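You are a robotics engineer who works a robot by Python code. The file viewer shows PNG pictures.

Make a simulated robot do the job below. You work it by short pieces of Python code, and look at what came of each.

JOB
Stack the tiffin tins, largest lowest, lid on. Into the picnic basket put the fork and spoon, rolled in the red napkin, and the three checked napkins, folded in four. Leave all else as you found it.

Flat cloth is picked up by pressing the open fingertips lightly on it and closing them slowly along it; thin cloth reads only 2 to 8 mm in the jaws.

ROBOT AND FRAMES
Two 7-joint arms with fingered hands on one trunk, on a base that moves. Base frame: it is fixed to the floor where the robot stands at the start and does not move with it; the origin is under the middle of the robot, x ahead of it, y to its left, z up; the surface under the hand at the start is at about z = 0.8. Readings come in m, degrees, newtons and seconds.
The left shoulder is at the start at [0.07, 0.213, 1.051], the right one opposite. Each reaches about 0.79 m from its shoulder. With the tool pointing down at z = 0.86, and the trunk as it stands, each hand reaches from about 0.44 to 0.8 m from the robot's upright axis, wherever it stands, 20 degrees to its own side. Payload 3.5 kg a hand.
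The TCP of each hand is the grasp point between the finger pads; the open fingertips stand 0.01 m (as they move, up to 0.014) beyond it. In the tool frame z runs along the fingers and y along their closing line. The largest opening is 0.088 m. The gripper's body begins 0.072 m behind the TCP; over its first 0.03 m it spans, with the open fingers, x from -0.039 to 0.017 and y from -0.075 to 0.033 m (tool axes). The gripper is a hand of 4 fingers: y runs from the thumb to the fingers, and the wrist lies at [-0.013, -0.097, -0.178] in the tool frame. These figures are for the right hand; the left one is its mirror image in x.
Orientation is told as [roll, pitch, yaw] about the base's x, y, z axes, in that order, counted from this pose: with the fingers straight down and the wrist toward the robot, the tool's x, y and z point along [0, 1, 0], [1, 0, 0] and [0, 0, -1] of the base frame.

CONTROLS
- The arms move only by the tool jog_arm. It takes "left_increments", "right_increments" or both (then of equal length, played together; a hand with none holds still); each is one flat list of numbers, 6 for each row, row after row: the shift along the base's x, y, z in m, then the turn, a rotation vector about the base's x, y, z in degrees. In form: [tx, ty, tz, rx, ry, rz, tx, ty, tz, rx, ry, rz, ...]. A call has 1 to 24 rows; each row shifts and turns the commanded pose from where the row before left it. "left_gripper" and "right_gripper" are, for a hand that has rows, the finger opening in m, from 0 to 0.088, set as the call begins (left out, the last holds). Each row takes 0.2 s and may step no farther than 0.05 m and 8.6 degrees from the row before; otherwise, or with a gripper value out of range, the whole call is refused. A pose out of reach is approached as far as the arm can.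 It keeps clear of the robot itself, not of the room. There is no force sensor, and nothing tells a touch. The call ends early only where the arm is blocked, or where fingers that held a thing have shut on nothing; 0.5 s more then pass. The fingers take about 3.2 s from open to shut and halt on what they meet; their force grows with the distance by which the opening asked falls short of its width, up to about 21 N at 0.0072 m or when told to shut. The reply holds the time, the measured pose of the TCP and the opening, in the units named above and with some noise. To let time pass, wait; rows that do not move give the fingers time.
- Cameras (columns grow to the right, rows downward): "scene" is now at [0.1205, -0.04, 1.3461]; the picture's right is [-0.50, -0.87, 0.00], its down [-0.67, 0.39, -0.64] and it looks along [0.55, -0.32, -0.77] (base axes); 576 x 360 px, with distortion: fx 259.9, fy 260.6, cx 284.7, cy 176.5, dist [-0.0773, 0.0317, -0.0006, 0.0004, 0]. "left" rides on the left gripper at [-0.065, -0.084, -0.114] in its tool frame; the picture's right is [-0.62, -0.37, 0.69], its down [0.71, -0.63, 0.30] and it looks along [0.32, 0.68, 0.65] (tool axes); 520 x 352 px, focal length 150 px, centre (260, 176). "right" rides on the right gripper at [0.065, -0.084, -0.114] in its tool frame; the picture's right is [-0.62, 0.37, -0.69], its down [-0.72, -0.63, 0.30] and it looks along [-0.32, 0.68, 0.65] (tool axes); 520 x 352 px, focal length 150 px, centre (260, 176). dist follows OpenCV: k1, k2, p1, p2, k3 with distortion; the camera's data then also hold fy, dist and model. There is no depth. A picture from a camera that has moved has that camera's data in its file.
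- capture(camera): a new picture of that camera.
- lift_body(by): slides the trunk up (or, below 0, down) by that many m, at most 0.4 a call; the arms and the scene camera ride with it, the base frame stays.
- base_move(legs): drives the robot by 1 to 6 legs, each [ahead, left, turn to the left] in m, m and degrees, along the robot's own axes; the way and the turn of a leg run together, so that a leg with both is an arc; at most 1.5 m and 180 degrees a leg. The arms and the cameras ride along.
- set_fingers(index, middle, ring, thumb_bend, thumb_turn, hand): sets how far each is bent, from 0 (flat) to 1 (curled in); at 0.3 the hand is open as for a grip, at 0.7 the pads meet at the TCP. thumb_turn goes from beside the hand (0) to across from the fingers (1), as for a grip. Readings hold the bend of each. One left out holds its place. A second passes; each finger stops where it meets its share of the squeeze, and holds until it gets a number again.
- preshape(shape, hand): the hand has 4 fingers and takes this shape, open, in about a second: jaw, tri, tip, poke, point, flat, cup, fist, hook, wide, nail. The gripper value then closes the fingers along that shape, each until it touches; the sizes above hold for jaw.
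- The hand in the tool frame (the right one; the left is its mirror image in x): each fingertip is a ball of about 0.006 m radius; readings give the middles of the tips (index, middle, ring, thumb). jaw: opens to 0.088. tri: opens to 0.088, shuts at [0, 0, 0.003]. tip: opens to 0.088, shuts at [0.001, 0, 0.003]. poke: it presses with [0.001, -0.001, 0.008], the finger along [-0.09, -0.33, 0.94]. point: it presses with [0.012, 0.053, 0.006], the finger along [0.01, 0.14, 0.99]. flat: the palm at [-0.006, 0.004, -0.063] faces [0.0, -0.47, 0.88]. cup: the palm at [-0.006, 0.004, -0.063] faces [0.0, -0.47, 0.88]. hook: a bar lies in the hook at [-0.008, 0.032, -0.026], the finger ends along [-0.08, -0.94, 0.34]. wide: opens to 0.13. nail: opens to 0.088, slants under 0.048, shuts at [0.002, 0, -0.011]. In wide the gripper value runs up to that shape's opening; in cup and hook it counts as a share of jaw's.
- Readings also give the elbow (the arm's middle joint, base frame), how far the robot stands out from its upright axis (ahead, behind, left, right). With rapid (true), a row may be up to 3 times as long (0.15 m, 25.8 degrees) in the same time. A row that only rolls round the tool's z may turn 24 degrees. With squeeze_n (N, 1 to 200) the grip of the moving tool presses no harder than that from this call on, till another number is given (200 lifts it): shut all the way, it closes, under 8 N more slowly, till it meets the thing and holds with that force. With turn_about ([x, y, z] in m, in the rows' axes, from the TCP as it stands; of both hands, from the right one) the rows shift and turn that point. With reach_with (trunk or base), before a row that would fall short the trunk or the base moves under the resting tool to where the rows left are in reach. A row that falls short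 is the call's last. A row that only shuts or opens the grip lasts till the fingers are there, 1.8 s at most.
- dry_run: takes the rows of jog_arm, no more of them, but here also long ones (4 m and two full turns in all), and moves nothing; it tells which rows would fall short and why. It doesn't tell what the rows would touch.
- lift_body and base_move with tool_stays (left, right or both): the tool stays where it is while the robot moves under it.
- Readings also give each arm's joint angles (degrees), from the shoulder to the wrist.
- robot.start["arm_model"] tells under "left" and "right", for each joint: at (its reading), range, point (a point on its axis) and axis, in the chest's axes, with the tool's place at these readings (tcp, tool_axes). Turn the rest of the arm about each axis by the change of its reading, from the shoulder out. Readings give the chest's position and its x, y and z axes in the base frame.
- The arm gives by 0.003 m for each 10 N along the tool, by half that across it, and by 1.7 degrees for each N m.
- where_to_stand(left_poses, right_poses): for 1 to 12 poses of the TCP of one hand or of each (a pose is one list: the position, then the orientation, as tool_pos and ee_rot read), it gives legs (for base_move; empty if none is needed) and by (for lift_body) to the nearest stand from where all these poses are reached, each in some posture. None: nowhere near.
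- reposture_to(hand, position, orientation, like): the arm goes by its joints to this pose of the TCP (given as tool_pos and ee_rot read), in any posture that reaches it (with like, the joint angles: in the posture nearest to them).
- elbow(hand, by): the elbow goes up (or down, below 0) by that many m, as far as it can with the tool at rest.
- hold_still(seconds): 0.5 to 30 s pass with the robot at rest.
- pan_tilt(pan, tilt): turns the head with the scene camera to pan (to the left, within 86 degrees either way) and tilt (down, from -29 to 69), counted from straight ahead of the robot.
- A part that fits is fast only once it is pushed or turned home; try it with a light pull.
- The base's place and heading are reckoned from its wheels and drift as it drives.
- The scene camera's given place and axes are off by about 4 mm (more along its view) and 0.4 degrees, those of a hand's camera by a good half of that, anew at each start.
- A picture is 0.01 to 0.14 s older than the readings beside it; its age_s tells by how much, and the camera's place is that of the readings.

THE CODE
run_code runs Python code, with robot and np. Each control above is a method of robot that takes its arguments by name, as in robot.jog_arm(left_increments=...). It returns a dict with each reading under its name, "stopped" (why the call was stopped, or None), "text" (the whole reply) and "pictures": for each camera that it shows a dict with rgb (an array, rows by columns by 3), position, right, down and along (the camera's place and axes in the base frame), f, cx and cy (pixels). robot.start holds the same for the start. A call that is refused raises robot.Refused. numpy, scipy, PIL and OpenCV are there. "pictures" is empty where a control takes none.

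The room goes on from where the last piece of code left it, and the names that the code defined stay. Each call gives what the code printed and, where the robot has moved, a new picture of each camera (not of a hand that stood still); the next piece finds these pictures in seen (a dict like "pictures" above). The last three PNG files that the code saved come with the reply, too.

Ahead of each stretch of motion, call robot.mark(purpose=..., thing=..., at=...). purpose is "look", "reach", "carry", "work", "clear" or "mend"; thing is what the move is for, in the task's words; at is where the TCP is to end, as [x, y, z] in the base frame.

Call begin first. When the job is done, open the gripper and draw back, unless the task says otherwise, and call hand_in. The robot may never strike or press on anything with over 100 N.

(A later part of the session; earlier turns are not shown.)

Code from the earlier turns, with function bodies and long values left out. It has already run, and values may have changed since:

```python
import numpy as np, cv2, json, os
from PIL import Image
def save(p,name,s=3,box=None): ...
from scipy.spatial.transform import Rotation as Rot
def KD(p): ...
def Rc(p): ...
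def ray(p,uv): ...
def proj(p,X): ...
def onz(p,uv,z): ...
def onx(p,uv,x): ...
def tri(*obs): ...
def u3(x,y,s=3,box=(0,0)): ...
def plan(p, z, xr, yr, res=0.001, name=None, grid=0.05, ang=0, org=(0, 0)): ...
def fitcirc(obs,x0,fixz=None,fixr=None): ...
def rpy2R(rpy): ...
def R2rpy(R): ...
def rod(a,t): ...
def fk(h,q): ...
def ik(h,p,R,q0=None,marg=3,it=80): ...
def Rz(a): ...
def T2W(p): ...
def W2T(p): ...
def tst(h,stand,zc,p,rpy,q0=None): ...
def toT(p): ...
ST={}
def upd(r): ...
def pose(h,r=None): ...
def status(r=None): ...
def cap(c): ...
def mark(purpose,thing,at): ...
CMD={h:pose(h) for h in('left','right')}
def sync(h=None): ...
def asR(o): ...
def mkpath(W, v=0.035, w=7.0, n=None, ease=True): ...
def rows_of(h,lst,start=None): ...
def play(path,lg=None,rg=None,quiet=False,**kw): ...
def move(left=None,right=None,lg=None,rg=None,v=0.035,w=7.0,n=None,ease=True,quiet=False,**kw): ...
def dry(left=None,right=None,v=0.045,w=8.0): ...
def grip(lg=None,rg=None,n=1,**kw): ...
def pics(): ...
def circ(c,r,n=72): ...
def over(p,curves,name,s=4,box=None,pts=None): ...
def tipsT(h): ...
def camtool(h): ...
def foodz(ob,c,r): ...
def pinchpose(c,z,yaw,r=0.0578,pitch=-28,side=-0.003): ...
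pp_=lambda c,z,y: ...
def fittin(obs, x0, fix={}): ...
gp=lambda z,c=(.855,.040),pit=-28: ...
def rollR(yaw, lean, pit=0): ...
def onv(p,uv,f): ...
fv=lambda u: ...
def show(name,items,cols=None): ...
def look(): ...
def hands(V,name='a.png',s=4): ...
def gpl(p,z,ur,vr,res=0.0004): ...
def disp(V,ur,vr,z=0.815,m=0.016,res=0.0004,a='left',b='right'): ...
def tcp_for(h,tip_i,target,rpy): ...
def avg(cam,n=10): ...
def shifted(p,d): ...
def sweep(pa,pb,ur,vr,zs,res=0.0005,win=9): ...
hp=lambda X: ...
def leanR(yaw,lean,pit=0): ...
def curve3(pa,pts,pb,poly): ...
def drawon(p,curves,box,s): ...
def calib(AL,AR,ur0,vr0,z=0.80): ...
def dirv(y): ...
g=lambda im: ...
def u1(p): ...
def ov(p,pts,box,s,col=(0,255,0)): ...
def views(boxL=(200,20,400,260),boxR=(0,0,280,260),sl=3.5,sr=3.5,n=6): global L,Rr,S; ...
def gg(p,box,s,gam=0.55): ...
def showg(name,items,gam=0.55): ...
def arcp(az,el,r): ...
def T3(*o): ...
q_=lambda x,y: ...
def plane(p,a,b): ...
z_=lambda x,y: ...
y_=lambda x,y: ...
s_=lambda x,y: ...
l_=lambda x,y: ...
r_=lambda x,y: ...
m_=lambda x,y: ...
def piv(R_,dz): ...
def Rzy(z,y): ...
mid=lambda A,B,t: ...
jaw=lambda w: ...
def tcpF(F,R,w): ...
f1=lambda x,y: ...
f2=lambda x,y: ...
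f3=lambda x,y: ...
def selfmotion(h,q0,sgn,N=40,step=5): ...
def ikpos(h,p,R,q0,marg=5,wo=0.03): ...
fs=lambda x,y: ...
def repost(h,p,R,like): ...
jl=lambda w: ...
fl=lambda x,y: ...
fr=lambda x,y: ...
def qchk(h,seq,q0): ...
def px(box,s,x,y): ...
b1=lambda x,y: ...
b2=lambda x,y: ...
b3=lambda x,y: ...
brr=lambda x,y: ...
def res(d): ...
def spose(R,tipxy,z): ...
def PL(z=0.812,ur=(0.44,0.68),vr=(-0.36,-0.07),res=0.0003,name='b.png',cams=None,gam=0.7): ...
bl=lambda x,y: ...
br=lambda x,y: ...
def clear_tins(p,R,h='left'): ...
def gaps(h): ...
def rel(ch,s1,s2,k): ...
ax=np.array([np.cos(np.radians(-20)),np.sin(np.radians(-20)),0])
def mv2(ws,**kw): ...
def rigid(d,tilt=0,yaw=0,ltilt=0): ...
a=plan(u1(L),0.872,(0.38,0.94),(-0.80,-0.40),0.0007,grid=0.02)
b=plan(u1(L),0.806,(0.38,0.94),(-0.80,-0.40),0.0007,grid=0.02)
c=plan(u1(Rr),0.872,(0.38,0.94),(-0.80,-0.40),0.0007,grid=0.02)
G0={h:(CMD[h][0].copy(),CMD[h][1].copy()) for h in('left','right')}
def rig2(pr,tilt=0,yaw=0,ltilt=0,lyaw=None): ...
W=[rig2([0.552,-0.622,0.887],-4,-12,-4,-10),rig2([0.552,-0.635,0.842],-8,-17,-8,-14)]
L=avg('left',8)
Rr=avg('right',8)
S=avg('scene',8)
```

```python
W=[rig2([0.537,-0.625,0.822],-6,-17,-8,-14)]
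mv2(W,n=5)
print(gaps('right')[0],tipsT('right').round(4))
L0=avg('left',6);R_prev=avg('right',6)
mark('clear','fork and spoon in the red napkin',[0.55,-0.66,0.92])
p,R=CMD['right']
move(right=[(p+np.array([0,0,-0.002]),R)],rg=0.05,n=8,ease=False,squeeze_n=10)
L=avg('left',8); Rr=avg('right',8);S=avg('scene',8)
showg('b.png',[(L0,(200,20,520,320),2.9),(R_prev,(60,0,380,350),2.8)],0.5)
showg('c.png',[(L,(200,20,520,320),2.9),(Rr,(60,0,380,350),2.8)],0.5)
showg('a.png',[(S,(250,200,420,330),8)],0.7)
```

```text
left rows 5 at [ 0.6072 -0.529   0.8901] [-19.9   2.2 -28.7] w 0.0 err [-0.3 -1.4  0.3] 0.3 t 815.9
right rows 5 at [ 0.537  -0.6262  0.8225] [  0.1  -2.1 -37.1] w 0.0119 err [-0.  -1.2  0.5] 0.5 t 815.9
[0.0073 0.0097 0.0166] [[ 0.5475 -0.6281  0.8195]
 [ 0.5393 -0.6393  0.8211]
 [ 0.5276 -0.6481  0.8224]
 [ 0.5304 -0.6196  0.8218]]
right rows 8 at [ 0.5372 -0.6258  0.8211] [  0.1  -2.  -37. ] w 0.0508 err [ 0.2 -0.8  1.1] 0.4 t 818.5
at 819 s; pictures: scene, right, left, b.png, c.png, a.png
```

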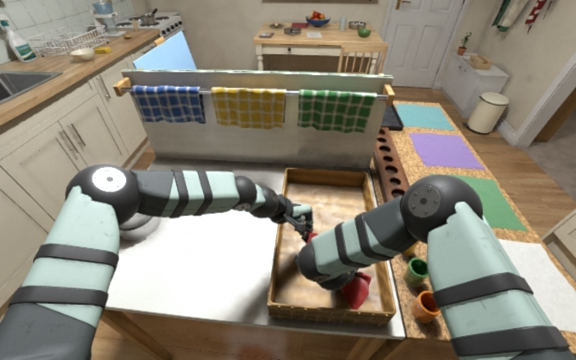

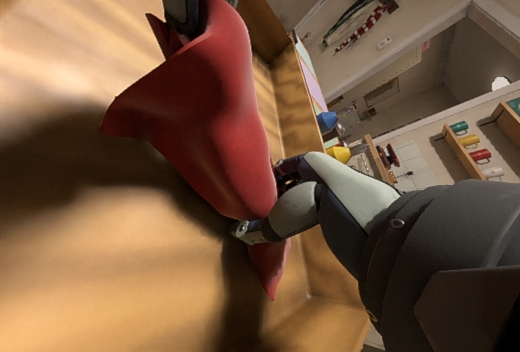

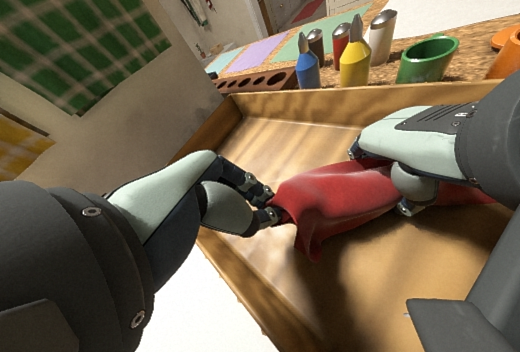

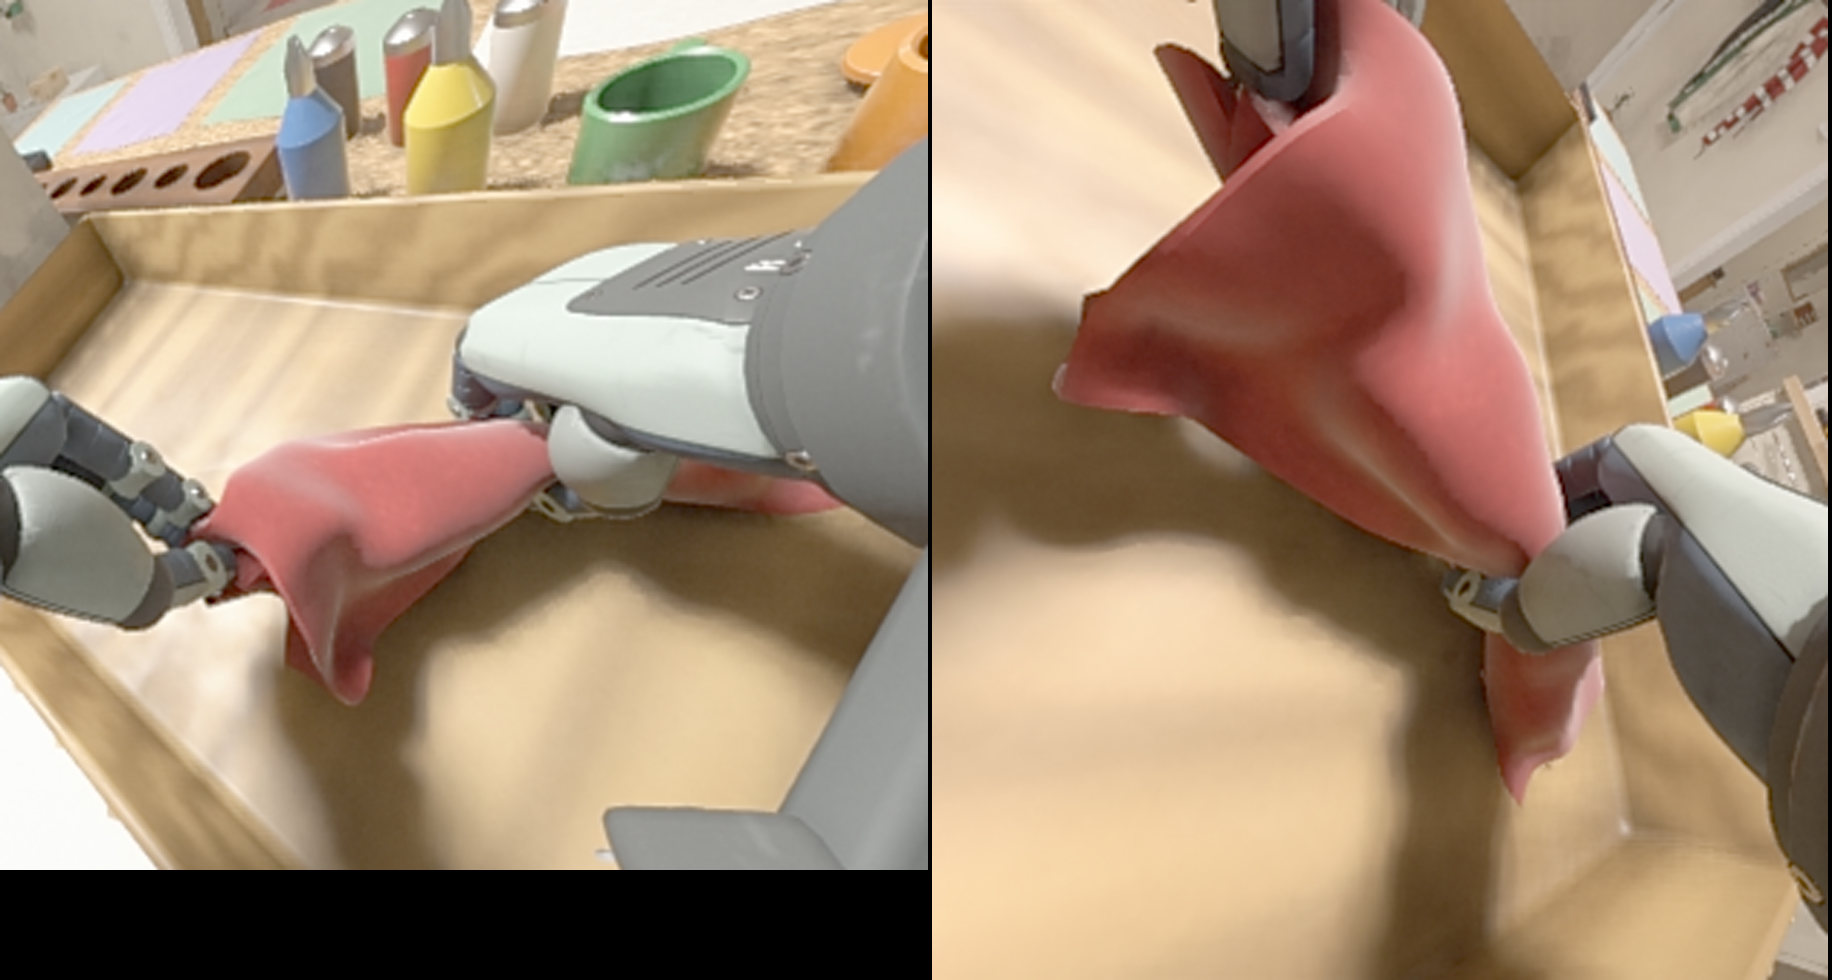

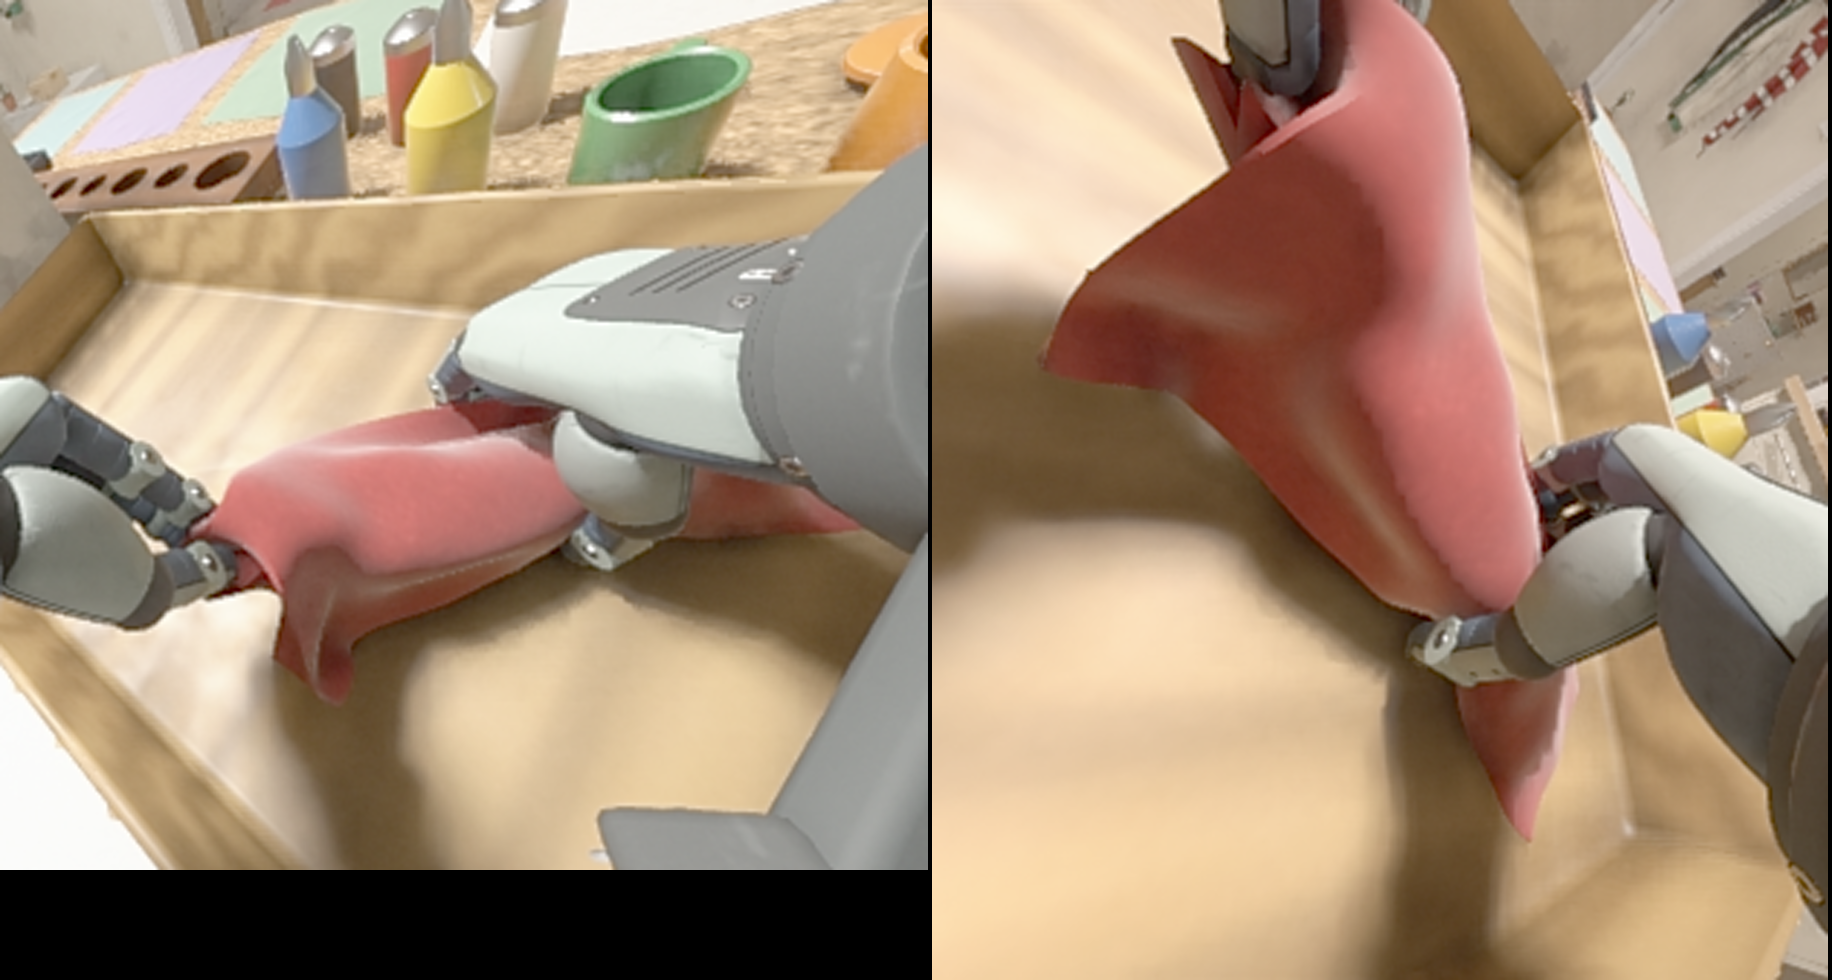

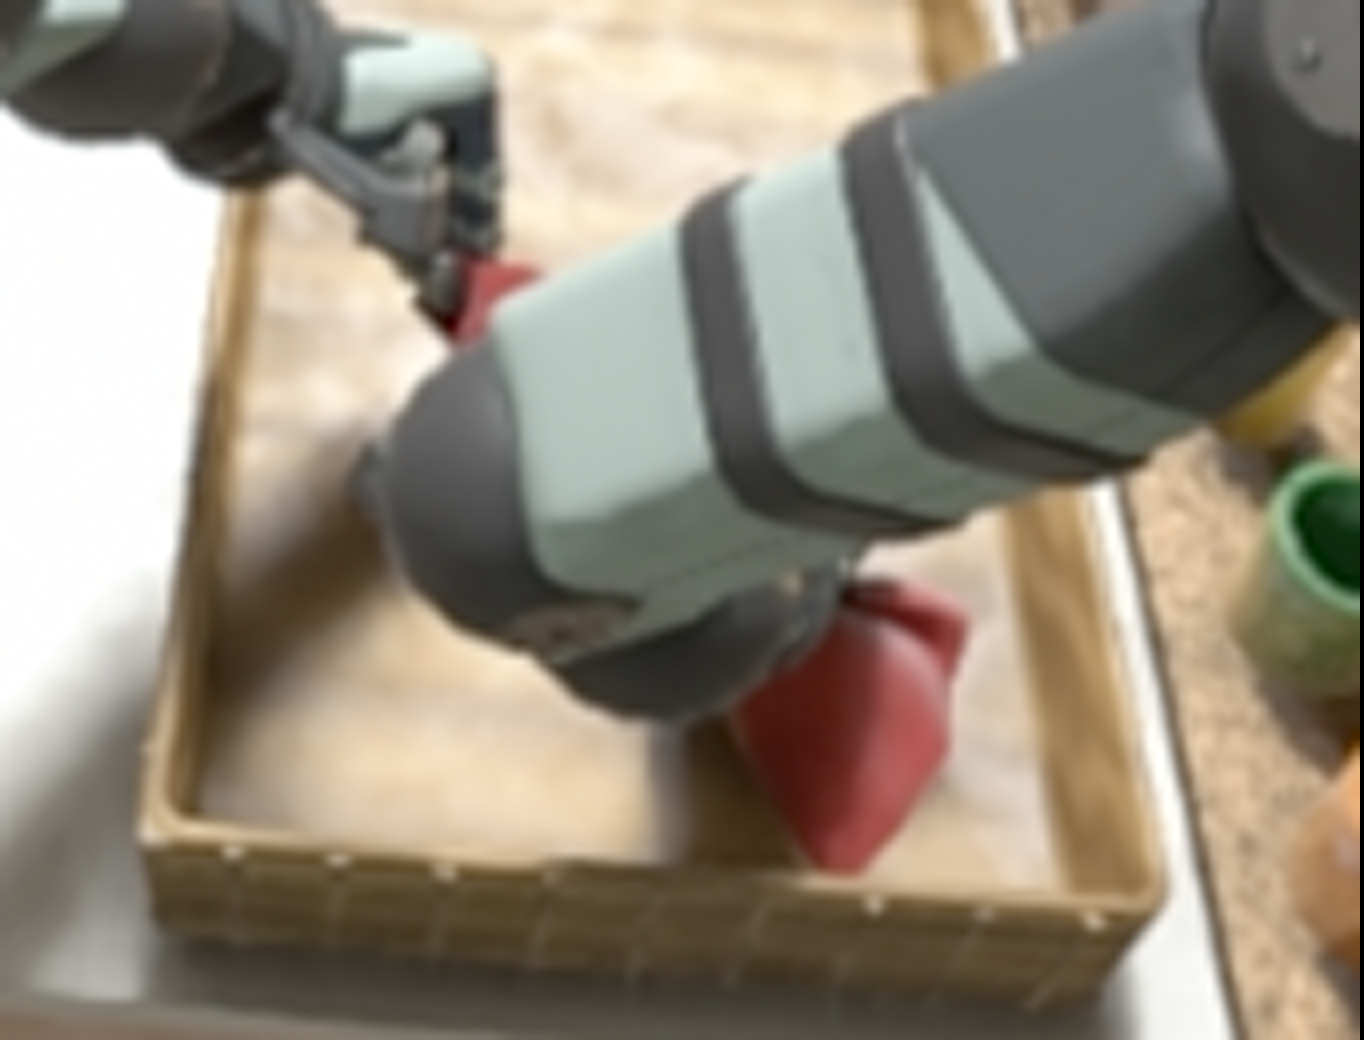

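```python
Ls=shifted(L,[0.0082,-0.0009,0])
hl=[(200+x/2.9,20+y/2.9) for x,y in[(335,701),(352,640),(400,622),(450,603),(500,580),(555,551)]]
hr=[(60+(x-932)/2.8,y/2.8) for x,y in[(1043,368),(1100,382),(1165,390),(1230,440),(1300,520),(1380,598),(1440,622)]]
def c3(pa,A,pb,B):
    B=np.array(B);Bd=np.vstack([np.linspace(B[i],B[i+1],20) for i in range(len(B)-1)])
    for uv in A:
        best=None
        for z in np.arange(0.803,0.90,0.0005):
            P=onz(pa,uv,z);d=np.linalg.norm(Bd-np.ravel(proj(pb,P)),axis=1).min()
            if best is None or d<best[0]:best=(d,P)
        print(best[1].round(4),round(best[0],1))
c3(Ls,hl,Rr,hr)
print(tipsT('right').round(3),pose('left')[0])
print(onz(Rr,(60+(1527-932)/2.8,840/2.8),0.808))
```

```text
[ 0.5634 -0.5086  0.8315] 8.2
[ 0.5668 -0.5307  0.832 ] 0.2
[ 0.5545 -0.5444  0.837 ] 0.2
[ 0.5433 -0.5599  0.832 ] 0.9
[ 0.5324 -0.5771  0.8265] 0.3
[ 0.5213 -0.5939  0.8295] 0.5
[[ 0.565 -0.641  0.819]
 [ 0.556 -0.651  0.818]
 [ 0.549 -0.663  0.822]
 [ 0.512 -0.607  0.817]] [ 0.6075 -0.529   0.8901]
[ 0.4455 -0.6563  0.808 ]
at 819 s; pictures: none, as the robot has not moved
```

```python
tt=np.array(ST['right_fingertips']);th0=tipsT('right')[3]
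Ra=leanR(-32,-12,-4);Rb=leanR(-28,-22,-6)
thA=th0+np.array([0.008,-0.006,0.0]);thB=th0+np.array([0.008,-0.006,0.001])
Pa=thA-Ra@tt[3];Pb=thB-Rb@tt[3]
print((Pb+(Rb@tt.T).T).round(4))
Wl=[(np.array([0.619,-0.533,0.868]),leanR(-26,19,2)),(np.array([0.606,-0.515,0.851]),leanR(-20,16,2)),(np.array([0.589,-0.502,0.838]),leanR(-15,13,2))]
Wr=[(Pa,Ra),(Pb,Rb),(Pb,Rb)]
for a,b in zip(Wl,Wr): print((a[0]+a[1]@np.array([-0.065,-0.084,-0.114])).round(3),(b[0]+b[1]@np.array([0.065,-0.084,-0.114])).round(3))
qchk('left',Wl,ST['left_joint angles']);qchk('right',Wr,ST['right_joint angles'])
mark('carry','fork and spoon in the red napkin',[0.585,-0.50,0.822])
move(left=Wl,right=Wr,n=12)
L=avg('left',8); Rr=avg('right',8);S=avg('scene',8)
showg('c.png',[(L,(200,0,520,320),2.9),(Rr,(30,0,350,350),2.8)],0.5)
showg('a.png',[(S,(250,200,420,330),8)],0.7)
```

```text
[[ 0.5759 -0.6401  0.8257]
 [ 0.5699 -0.6506  0.8201]
 [ 0.5638 -0.664   0.8183]
 [ 0.5199 -0.6126  0.8181]]
[ 0.537 -0.519  1.   ] [ 0.49  -0.547  0.941]
[ 0.52  -0.516  0.981] [ 0.472 -0.566  0.945]
[ 0.502 -0.517  0.966] [ 0.472 -0.566  0.945]
[100.  15.  52.  80.  19.  -2. -37.] 0.0001 [ 0.41 -0.25  1.2 ]
[100.  16.  51.  87.  22.   8. -33.] 0.0 [ 0.41 -0.24  1.2 ]
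[100.  17.  51.  93.  26.  17. -28.] 0.0001 [ 0.41 -0.24  1.2 ]
[107.   2.  37. 109.  58.  35.  53.] 0.0 [ 0.41 -0.72  1.23]
[106.   7.  33. 114.  48.  50.  50.] 0.0001 [ 0.41 -0.75  1.23]
[106.   7.  33. 114.  48.  50.  50.] 0.0001 [ 0.41 -0.75  1.23]
left rows 12 at [ 0.5889 -0.5037  0.8381] [-12.8   2.  -15.5] w 0.0 err [-0.1 -1.7  0.1] 0.2 t 821.9
right rows 12 at [ 0.5463 -0.6302  0.8242] [ 22.   -5.5 -30.3] w 0.0511 err [-0.2 -0.8  0.4] 0.1 t 821.9
at 822 s; pictures: scene, right, left, c.png, a.png
```

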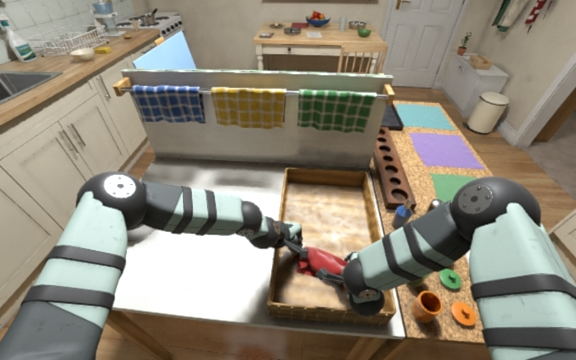

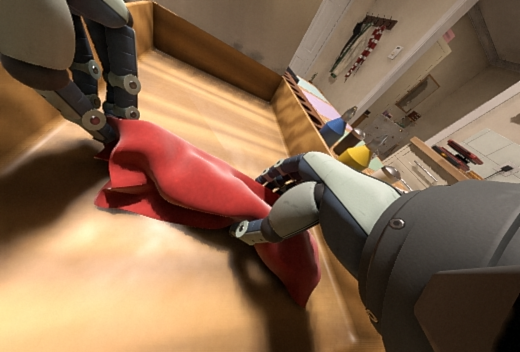

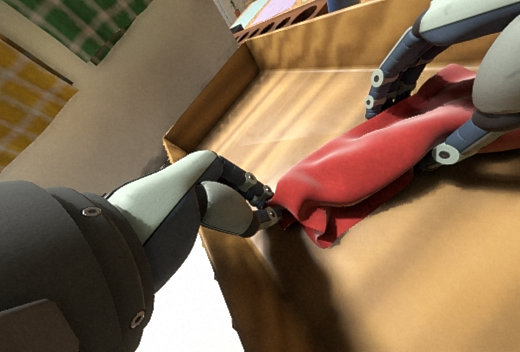

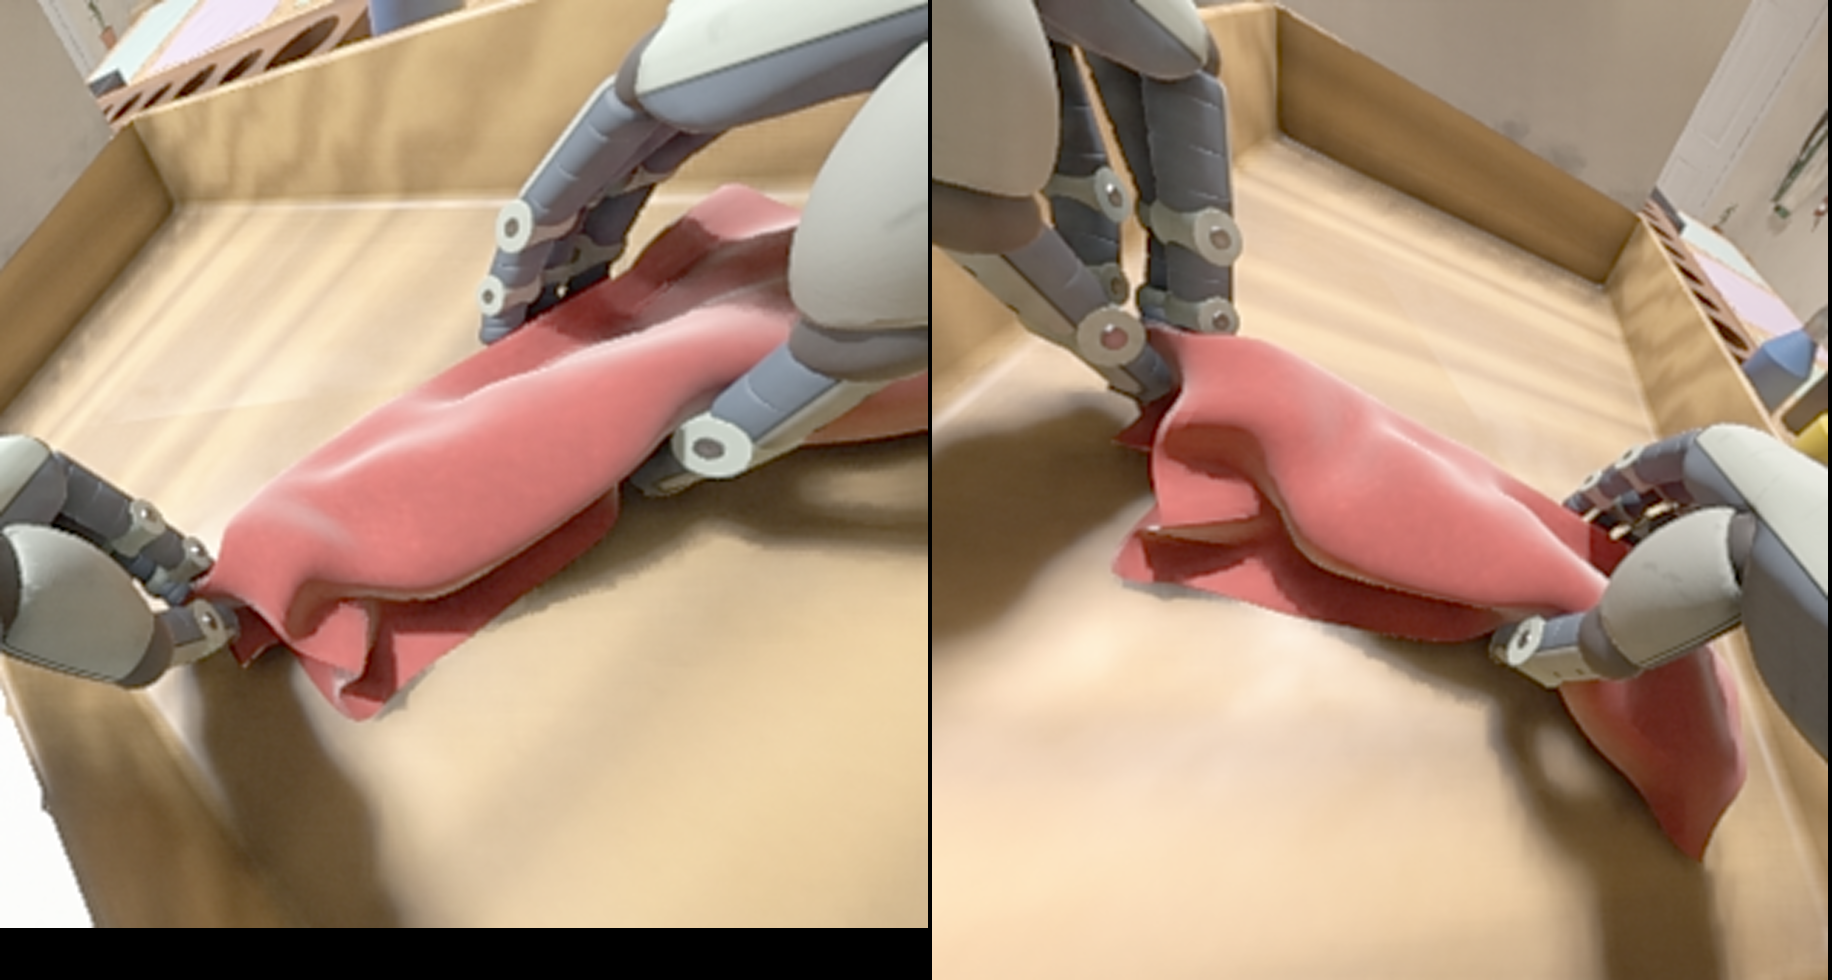

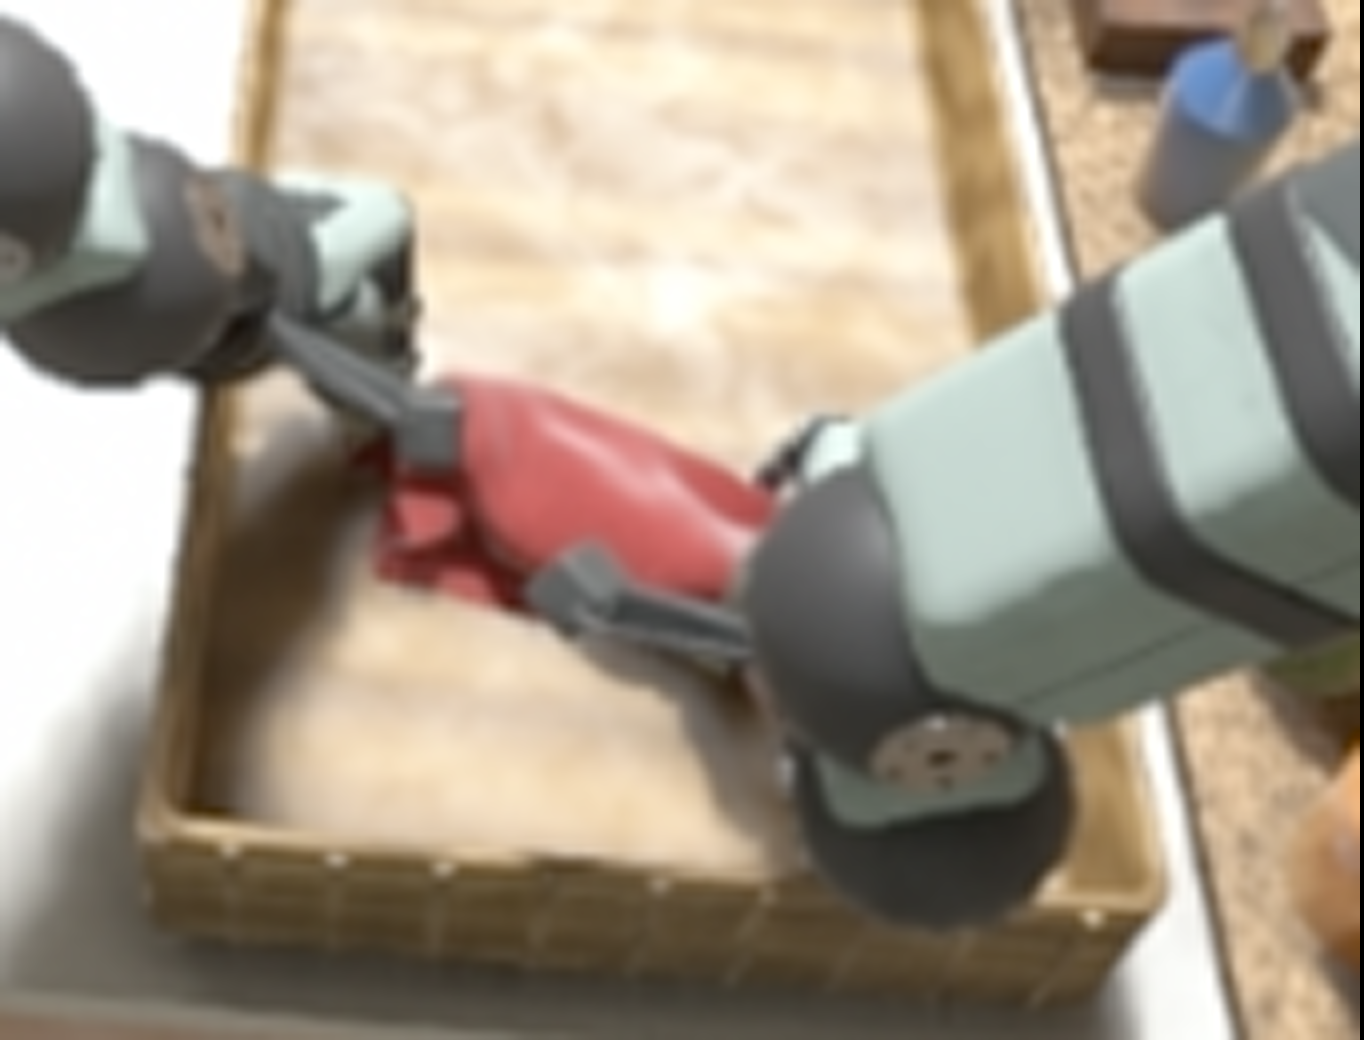

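```python
mark('work','red napkin',[0.582,-0.607,0.824])
tt=np.array(ST['right_fingertips']);th0=tipsT('right')[3]
Rb=leanR(-28,-26,-6)
ths=[th0+np.array([0.002,-0.001,0.001]),np.array([0.540,-0.602,0.8195]),np.array([0.555,-0.588,0.8195])]
Wr=[(t-Rb@tt[3],Rb) for t in ths];print((Wr[-1][0]+(Rb@tt.T).T).round(4))
Wl=[(np.array([0.600,-0.514,0.872]),leanR(-22,20,2)),(np.array([0.603,-0.518,0.880]),leanR(-25,22,2)),(np.array([0.603,-0.518,0.880]),leanR(-25,22,2))]
for a,b in zip(Wl,Wr): print((a[0]+a[1]@np.array([-0.065,-0.084,-0.114])).round(3),(b[0]+b[1]@np.array([0.065,-0.084,-0.114])).round(3))
move(left=Wl,right=Wr,n=11)
L=avg('left',8); Rr=avg('right',8)
showg('c.png',[(L,(200,0,520,320),2.9),(Rr,(30,0,350,350),2.8)],0.5)
```

```text
[[ 0.6108 -0.616   0.8273]
 [ 0.605  -0.6261  0.8208]
 [ 0.599  -0.6394  0.818 ]
 [ 0.555  -0.588   0.8195]]
[ 0.518 -0.504  1.004] [ 0.47  -0.576  0.948]
[ 0.524 -0.499  1.013] [ 0.488 -0.563  0.948]
[ 0.524 -0.499  1.013] [ 0.503 -0.549  0.948]
left rows 11 at [ 0.6029 -0.5194  0.8801] [-22.1   1.6 -25.5] w 0.0 err [-0.1 -1.4  0.1] 0.4 t 824.6
right rows 11 at [ 0.5805 -0.6052  0.8253] [ 25.9  -5.2 -30.6] w 0.0511 err [-0.9  0.1  0.3] 0.3 t 824.6
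at 825 s; pictures: scene, right, left, c.png
```

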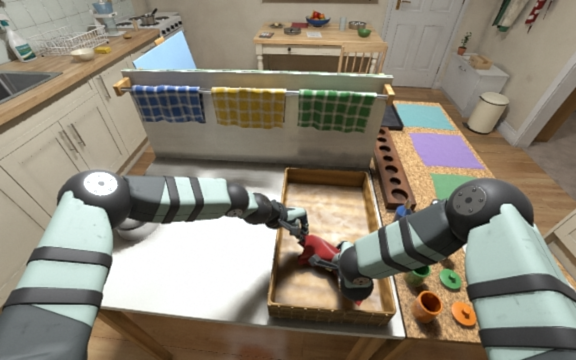

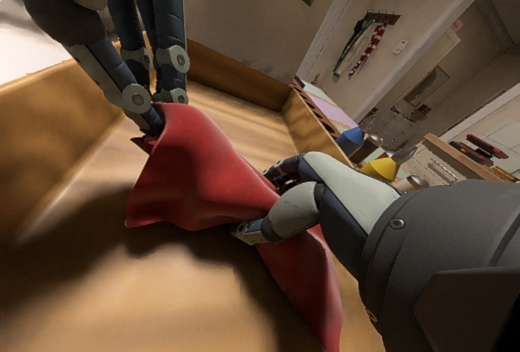

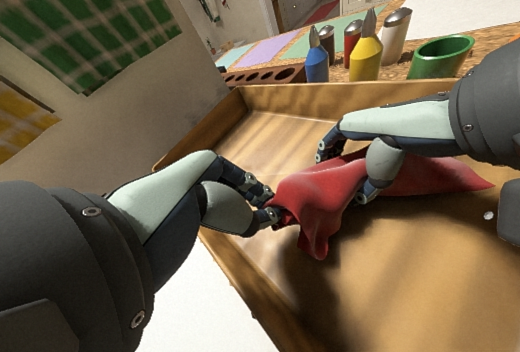

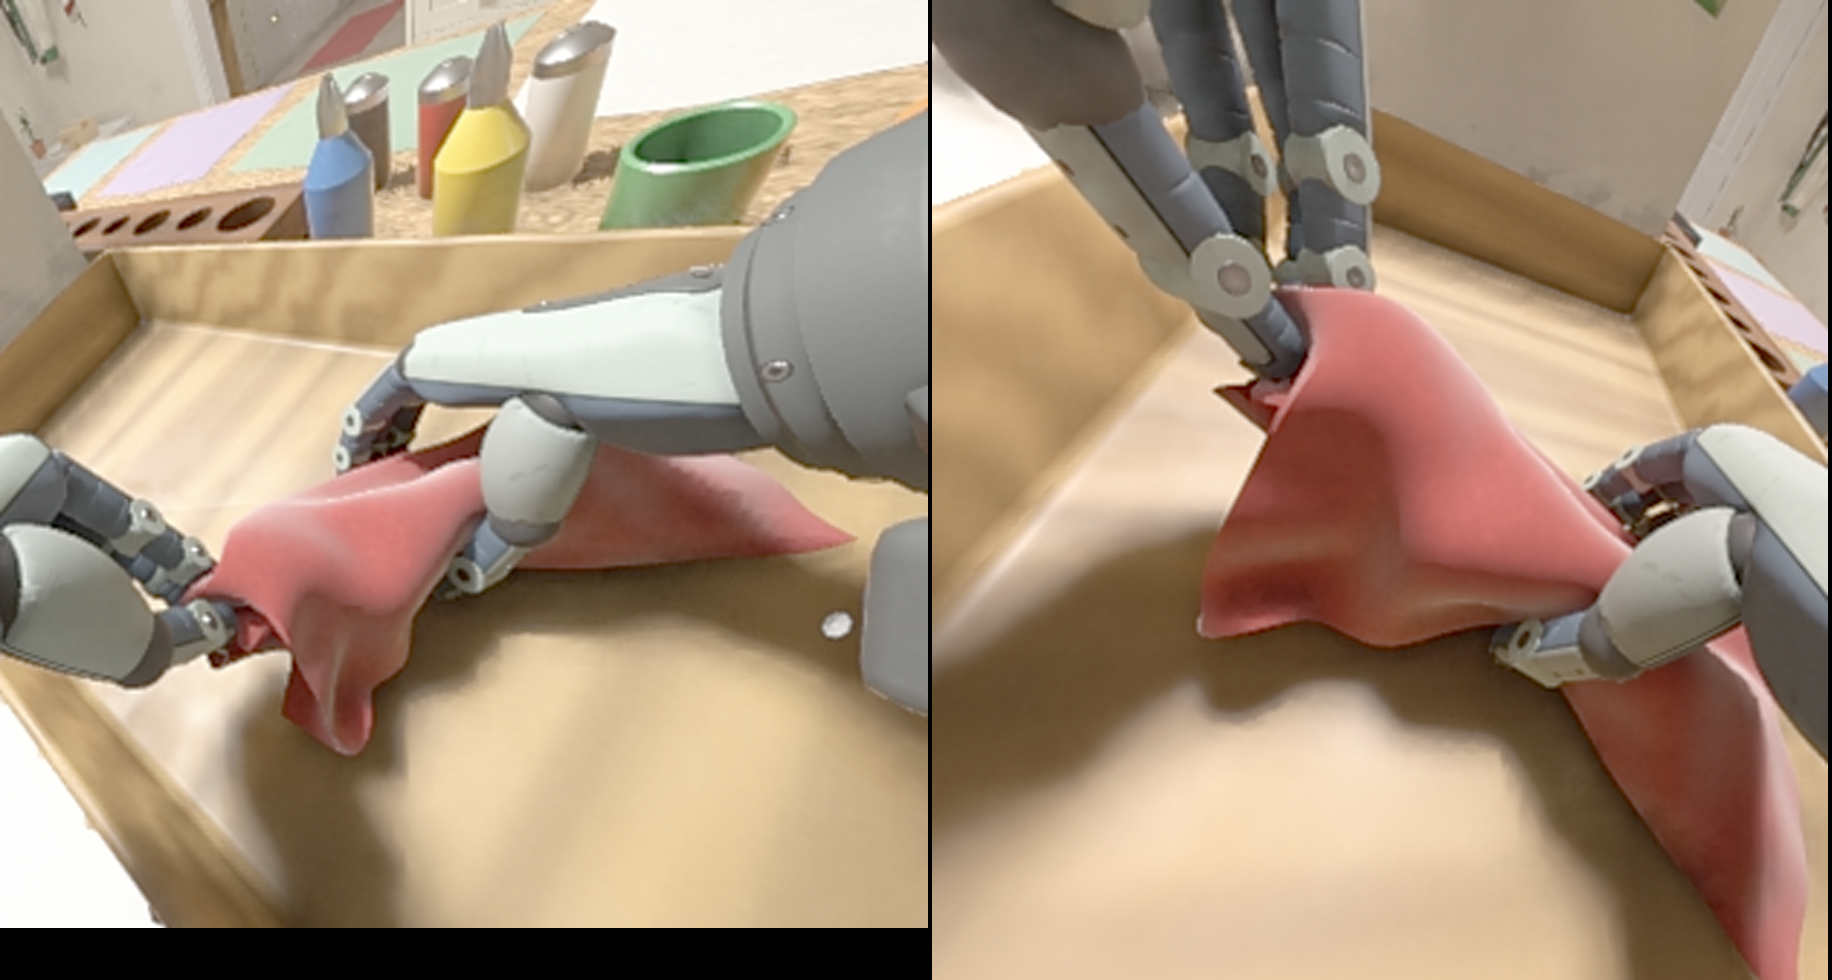

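```python
pr,Rq=CMD['right'];cr=pr+Rq@np.array([0.065,-0.084,-0.114])
Wl=[(np.array([0.603,-0.518,0.884]),leanR(-27,22,-15)),(np.array([0.603,-0.518,0.886]),leanR(-29,22,-34)),(np.array([0.590,-0.508,0.845]),leanR(-25,18,-34))]
for p,R in Wl:
    c=p+R@np.array([-0.065,-0.084,-0.114]);print(c.round(3),np.linalg.norm(c-cr).round(3),(p+R@np.array([0.013,-0.097,-0.178])).round(3),[(p+R@np.array(x)).round(3) for x in([0.039,-0.075,-0.072],[0.02,-0.057,-0.045],[0.039,-0.075,-0.102])])
qchk('left',Wl,ST['left_joint angles'])
move(left=Wl[:2],n=7)
L=avg('left',8); Rr=avg('right',8)
showg('c.png',[(L,(200,0,520,320),2.9),(Rr,(30,0,350,350),2.8)],0.5)
```

```text
[ 0.492 -0.492  0.99 ] 0.072 [ 0.509 -0.395  1.015] [array([ 0.547, -0.428,  0.916]), array([ 0.557, -0.462,  0.903]), array([ 0.545, -0.415,  0.943])]
[ 0.466 -0.49   0.954] 0.07 [ 0.468 -0.39   0.968] [array([ 0.534, -0.431,  0.888]), array([ 0.55 , -0.465,  0.884]), array([ 0.524, -0.415,  0.911])]
[ 0.449 -0.494  0.91 ] 0.086 [ 0.444 -0.395  0.93 ] [array([ 0.515, -0.426,  0.85 ]), array([ 0.533, -0.459,  0.844]), array([ 0.503, -0.412,  0.873])]
[ 98.  27.  52.  98.   3.  20. -46.] 0.0001 [ 0.39 -0.19  1.19]
[ 88.  30.  47. 102. -28.  34. -68.] 0.0002 [ 0.39 -0.17  1.14]
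[ 81.  27.  45. 101. -37.  41. -76.] 0.0002 [ 0.39 -0.18  1.11]
left rows 7 at [ 0.6025 -0.519   0.8863] [-25.8 -31.1 -15.1] w 0.0 err [-0.5 -1.   0.3] 0.3 t 826.4
at 826 s; pictures: scene, left, c.png
```

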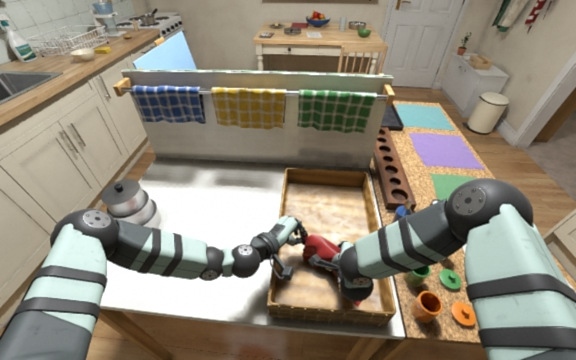

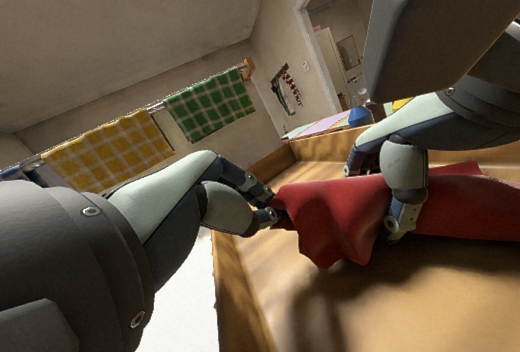

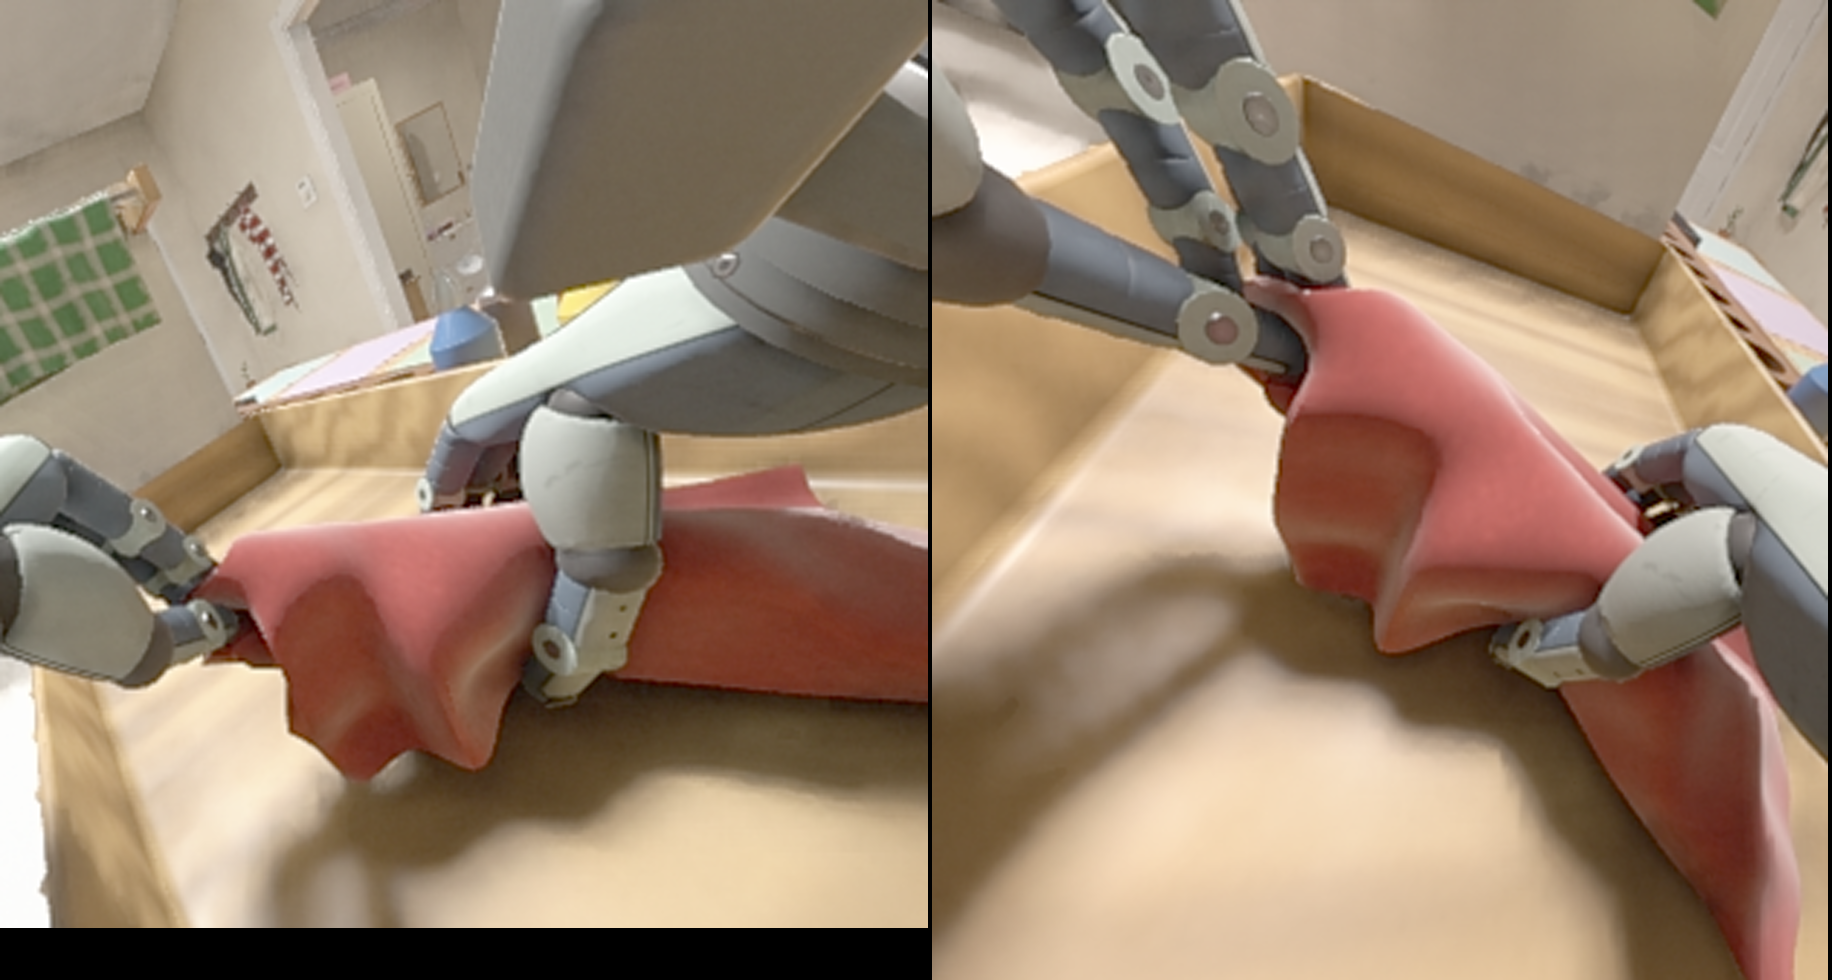

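```python
t7=jaw(0.07);t7[3]=[0,-0.042,0.003]
Wr=[]
for t,(y,l),ww in [([0.540,-0.602,0.8195],(-12,-25),0.062),([0.524,-0.617,0.819],(12,-20),0.07)]:
    R=leanR(y,l,-5);tj=jaw(ww);Wr.append((np.array(t)-R@tj[3],R));print((Wr[-1][0]+(R@tj.T).T).round(4))
cr=Wr[-1][0]+Wr[-1][1]@np.array([0.065,-0.084,-0.114])
Wl=[(np.array([0.602,-0.521,0.878]),leanR(-14,10,-33)),(np.array([0.593,-0.514,0.858]),leanR(-9,4,-26)),(np.array([0.582,-0.506,0.840]),leanR(-8,2,-14)),(np.array([0.578,-0.503,0.828]),leanR(-8,2,-6))]
def body(h,p,R):
    s=1 if h=='left' else -1
    pts=[[0.039*s,-0.075,-0.072],[-0.017*s,-0.075,-0.072],[0.02*s,-0.057,-0.045],[0.039*s,-0.10,-0.102],[0.039*s,0.033,-0.072],[0.031*s,0.035,-0.045],[0.013*s,-0.135,-0.178],[0.05*s,-0.097,-0.178]]
    return p+(R@np.array(pts).T).T
def basket_clear(P):
    # signed clearance of points to the basket's walls
    out=[]
    for u,v,z in P:
        din=min(u-0.43,0.888-u,-0.453-v,v+0.730)
        dz=z-0.874
        out.append(np.hypot(max(abs(din)-0.0,0) if din>0 else max(-din-0.01,0),max(dz,0)) if (dz>0 or din>0) else -0.001)
    return np.round(out,3)
for p,R in Wl:
    c=p+R@np.array([-0.065,-0.084,-0.114]);print(c.round(3),np.linalg.norm(c-cr).round(3),basket_clear(np.vstack([body('left',p,R),c-np.array([0,0,0.016])])))
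print(basket_clear(body('right',*Wr[-1])))
qchk('left',Wl,ST['left_joint angles']);qchk('right',Wr,ST['right_joint angles'])
move(right=Wr,rg=0.07,n=8)
L=avg('left',8); Rr=avg('right',8)
showg('c.png',[(L,(200,0,520,320),2.9),(Rr,(0,0,350,350),2.6)],0.5)
```

```text
[[ 0.6134 -0.6158  0.8275]
 [ 0.6108 -0.6282  0.8216]
 [ 0.6077 -0.6418  0.8184]
 [ 0.54   -0.602   0.8195]]
[[ 0.6044 -0.5976  0.8275]
 [ 0.6072 -0.6105  0.8227]
 [ 0.6098 -0.6244  0.8207]
 [ 0.524  -0.617   0.819 ]]
[ 0.46  -0.543  0.938] 0.064 [0.017 0.062 0.031 0.028 0.076 0.062 0.078 0.095 0.057]
[ 0.46  -0.554  0.928] 0.056 [0.014 0.062 0.029 0.029 0.063 0.047 0.086 0.098 0.048]
[ 0.465 -0.552  0.933] 0.056 [0.016 0.058 0.023 0.039 0.045 0.029 0.106 0.114 0.055]
[ 0.475 -0.55   0.935] 0.057 [0.016 0.056 0.02  0.044 0.03  0.022 0.116 0.12  0.063]
[0.045 0.06  0.075 0.039 0.065 0.081 0.102 0.093]
[ 85.  23.  52. 105. -22.  62. -71.] 0.0003 [ 0.4  -0.21  1.13]
[ 76.  25.  70. 105.   4.  68. -68.] 0.0 [ 0.39 -0.2   1.09]
[ 61.  25.  98. 101.  38.  66. -64.] 0.0001 [ 0.37 -0.2   1.04]
[ 56.  21. 110.  95.  55.  62. -61.] 0.0 [ 0.36 -0.22  1.02]
[111.  10.  19. 109.   5.  43.  12.] 0.0 [ 0.4  -0.77  1.25]
[112.   9.   7. 106. -21.  28. -17.] 0.0002 [ 0.4  -0.77  1.25]
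right rows 8 at [ 0.565  -0.61    0.8256] [20.2 -4.7 10.3] w 0.0714 err [-0.1  0.6  0.4] 0.1 t 828.3
at 828 s; pictures: scene, right, c.png
```

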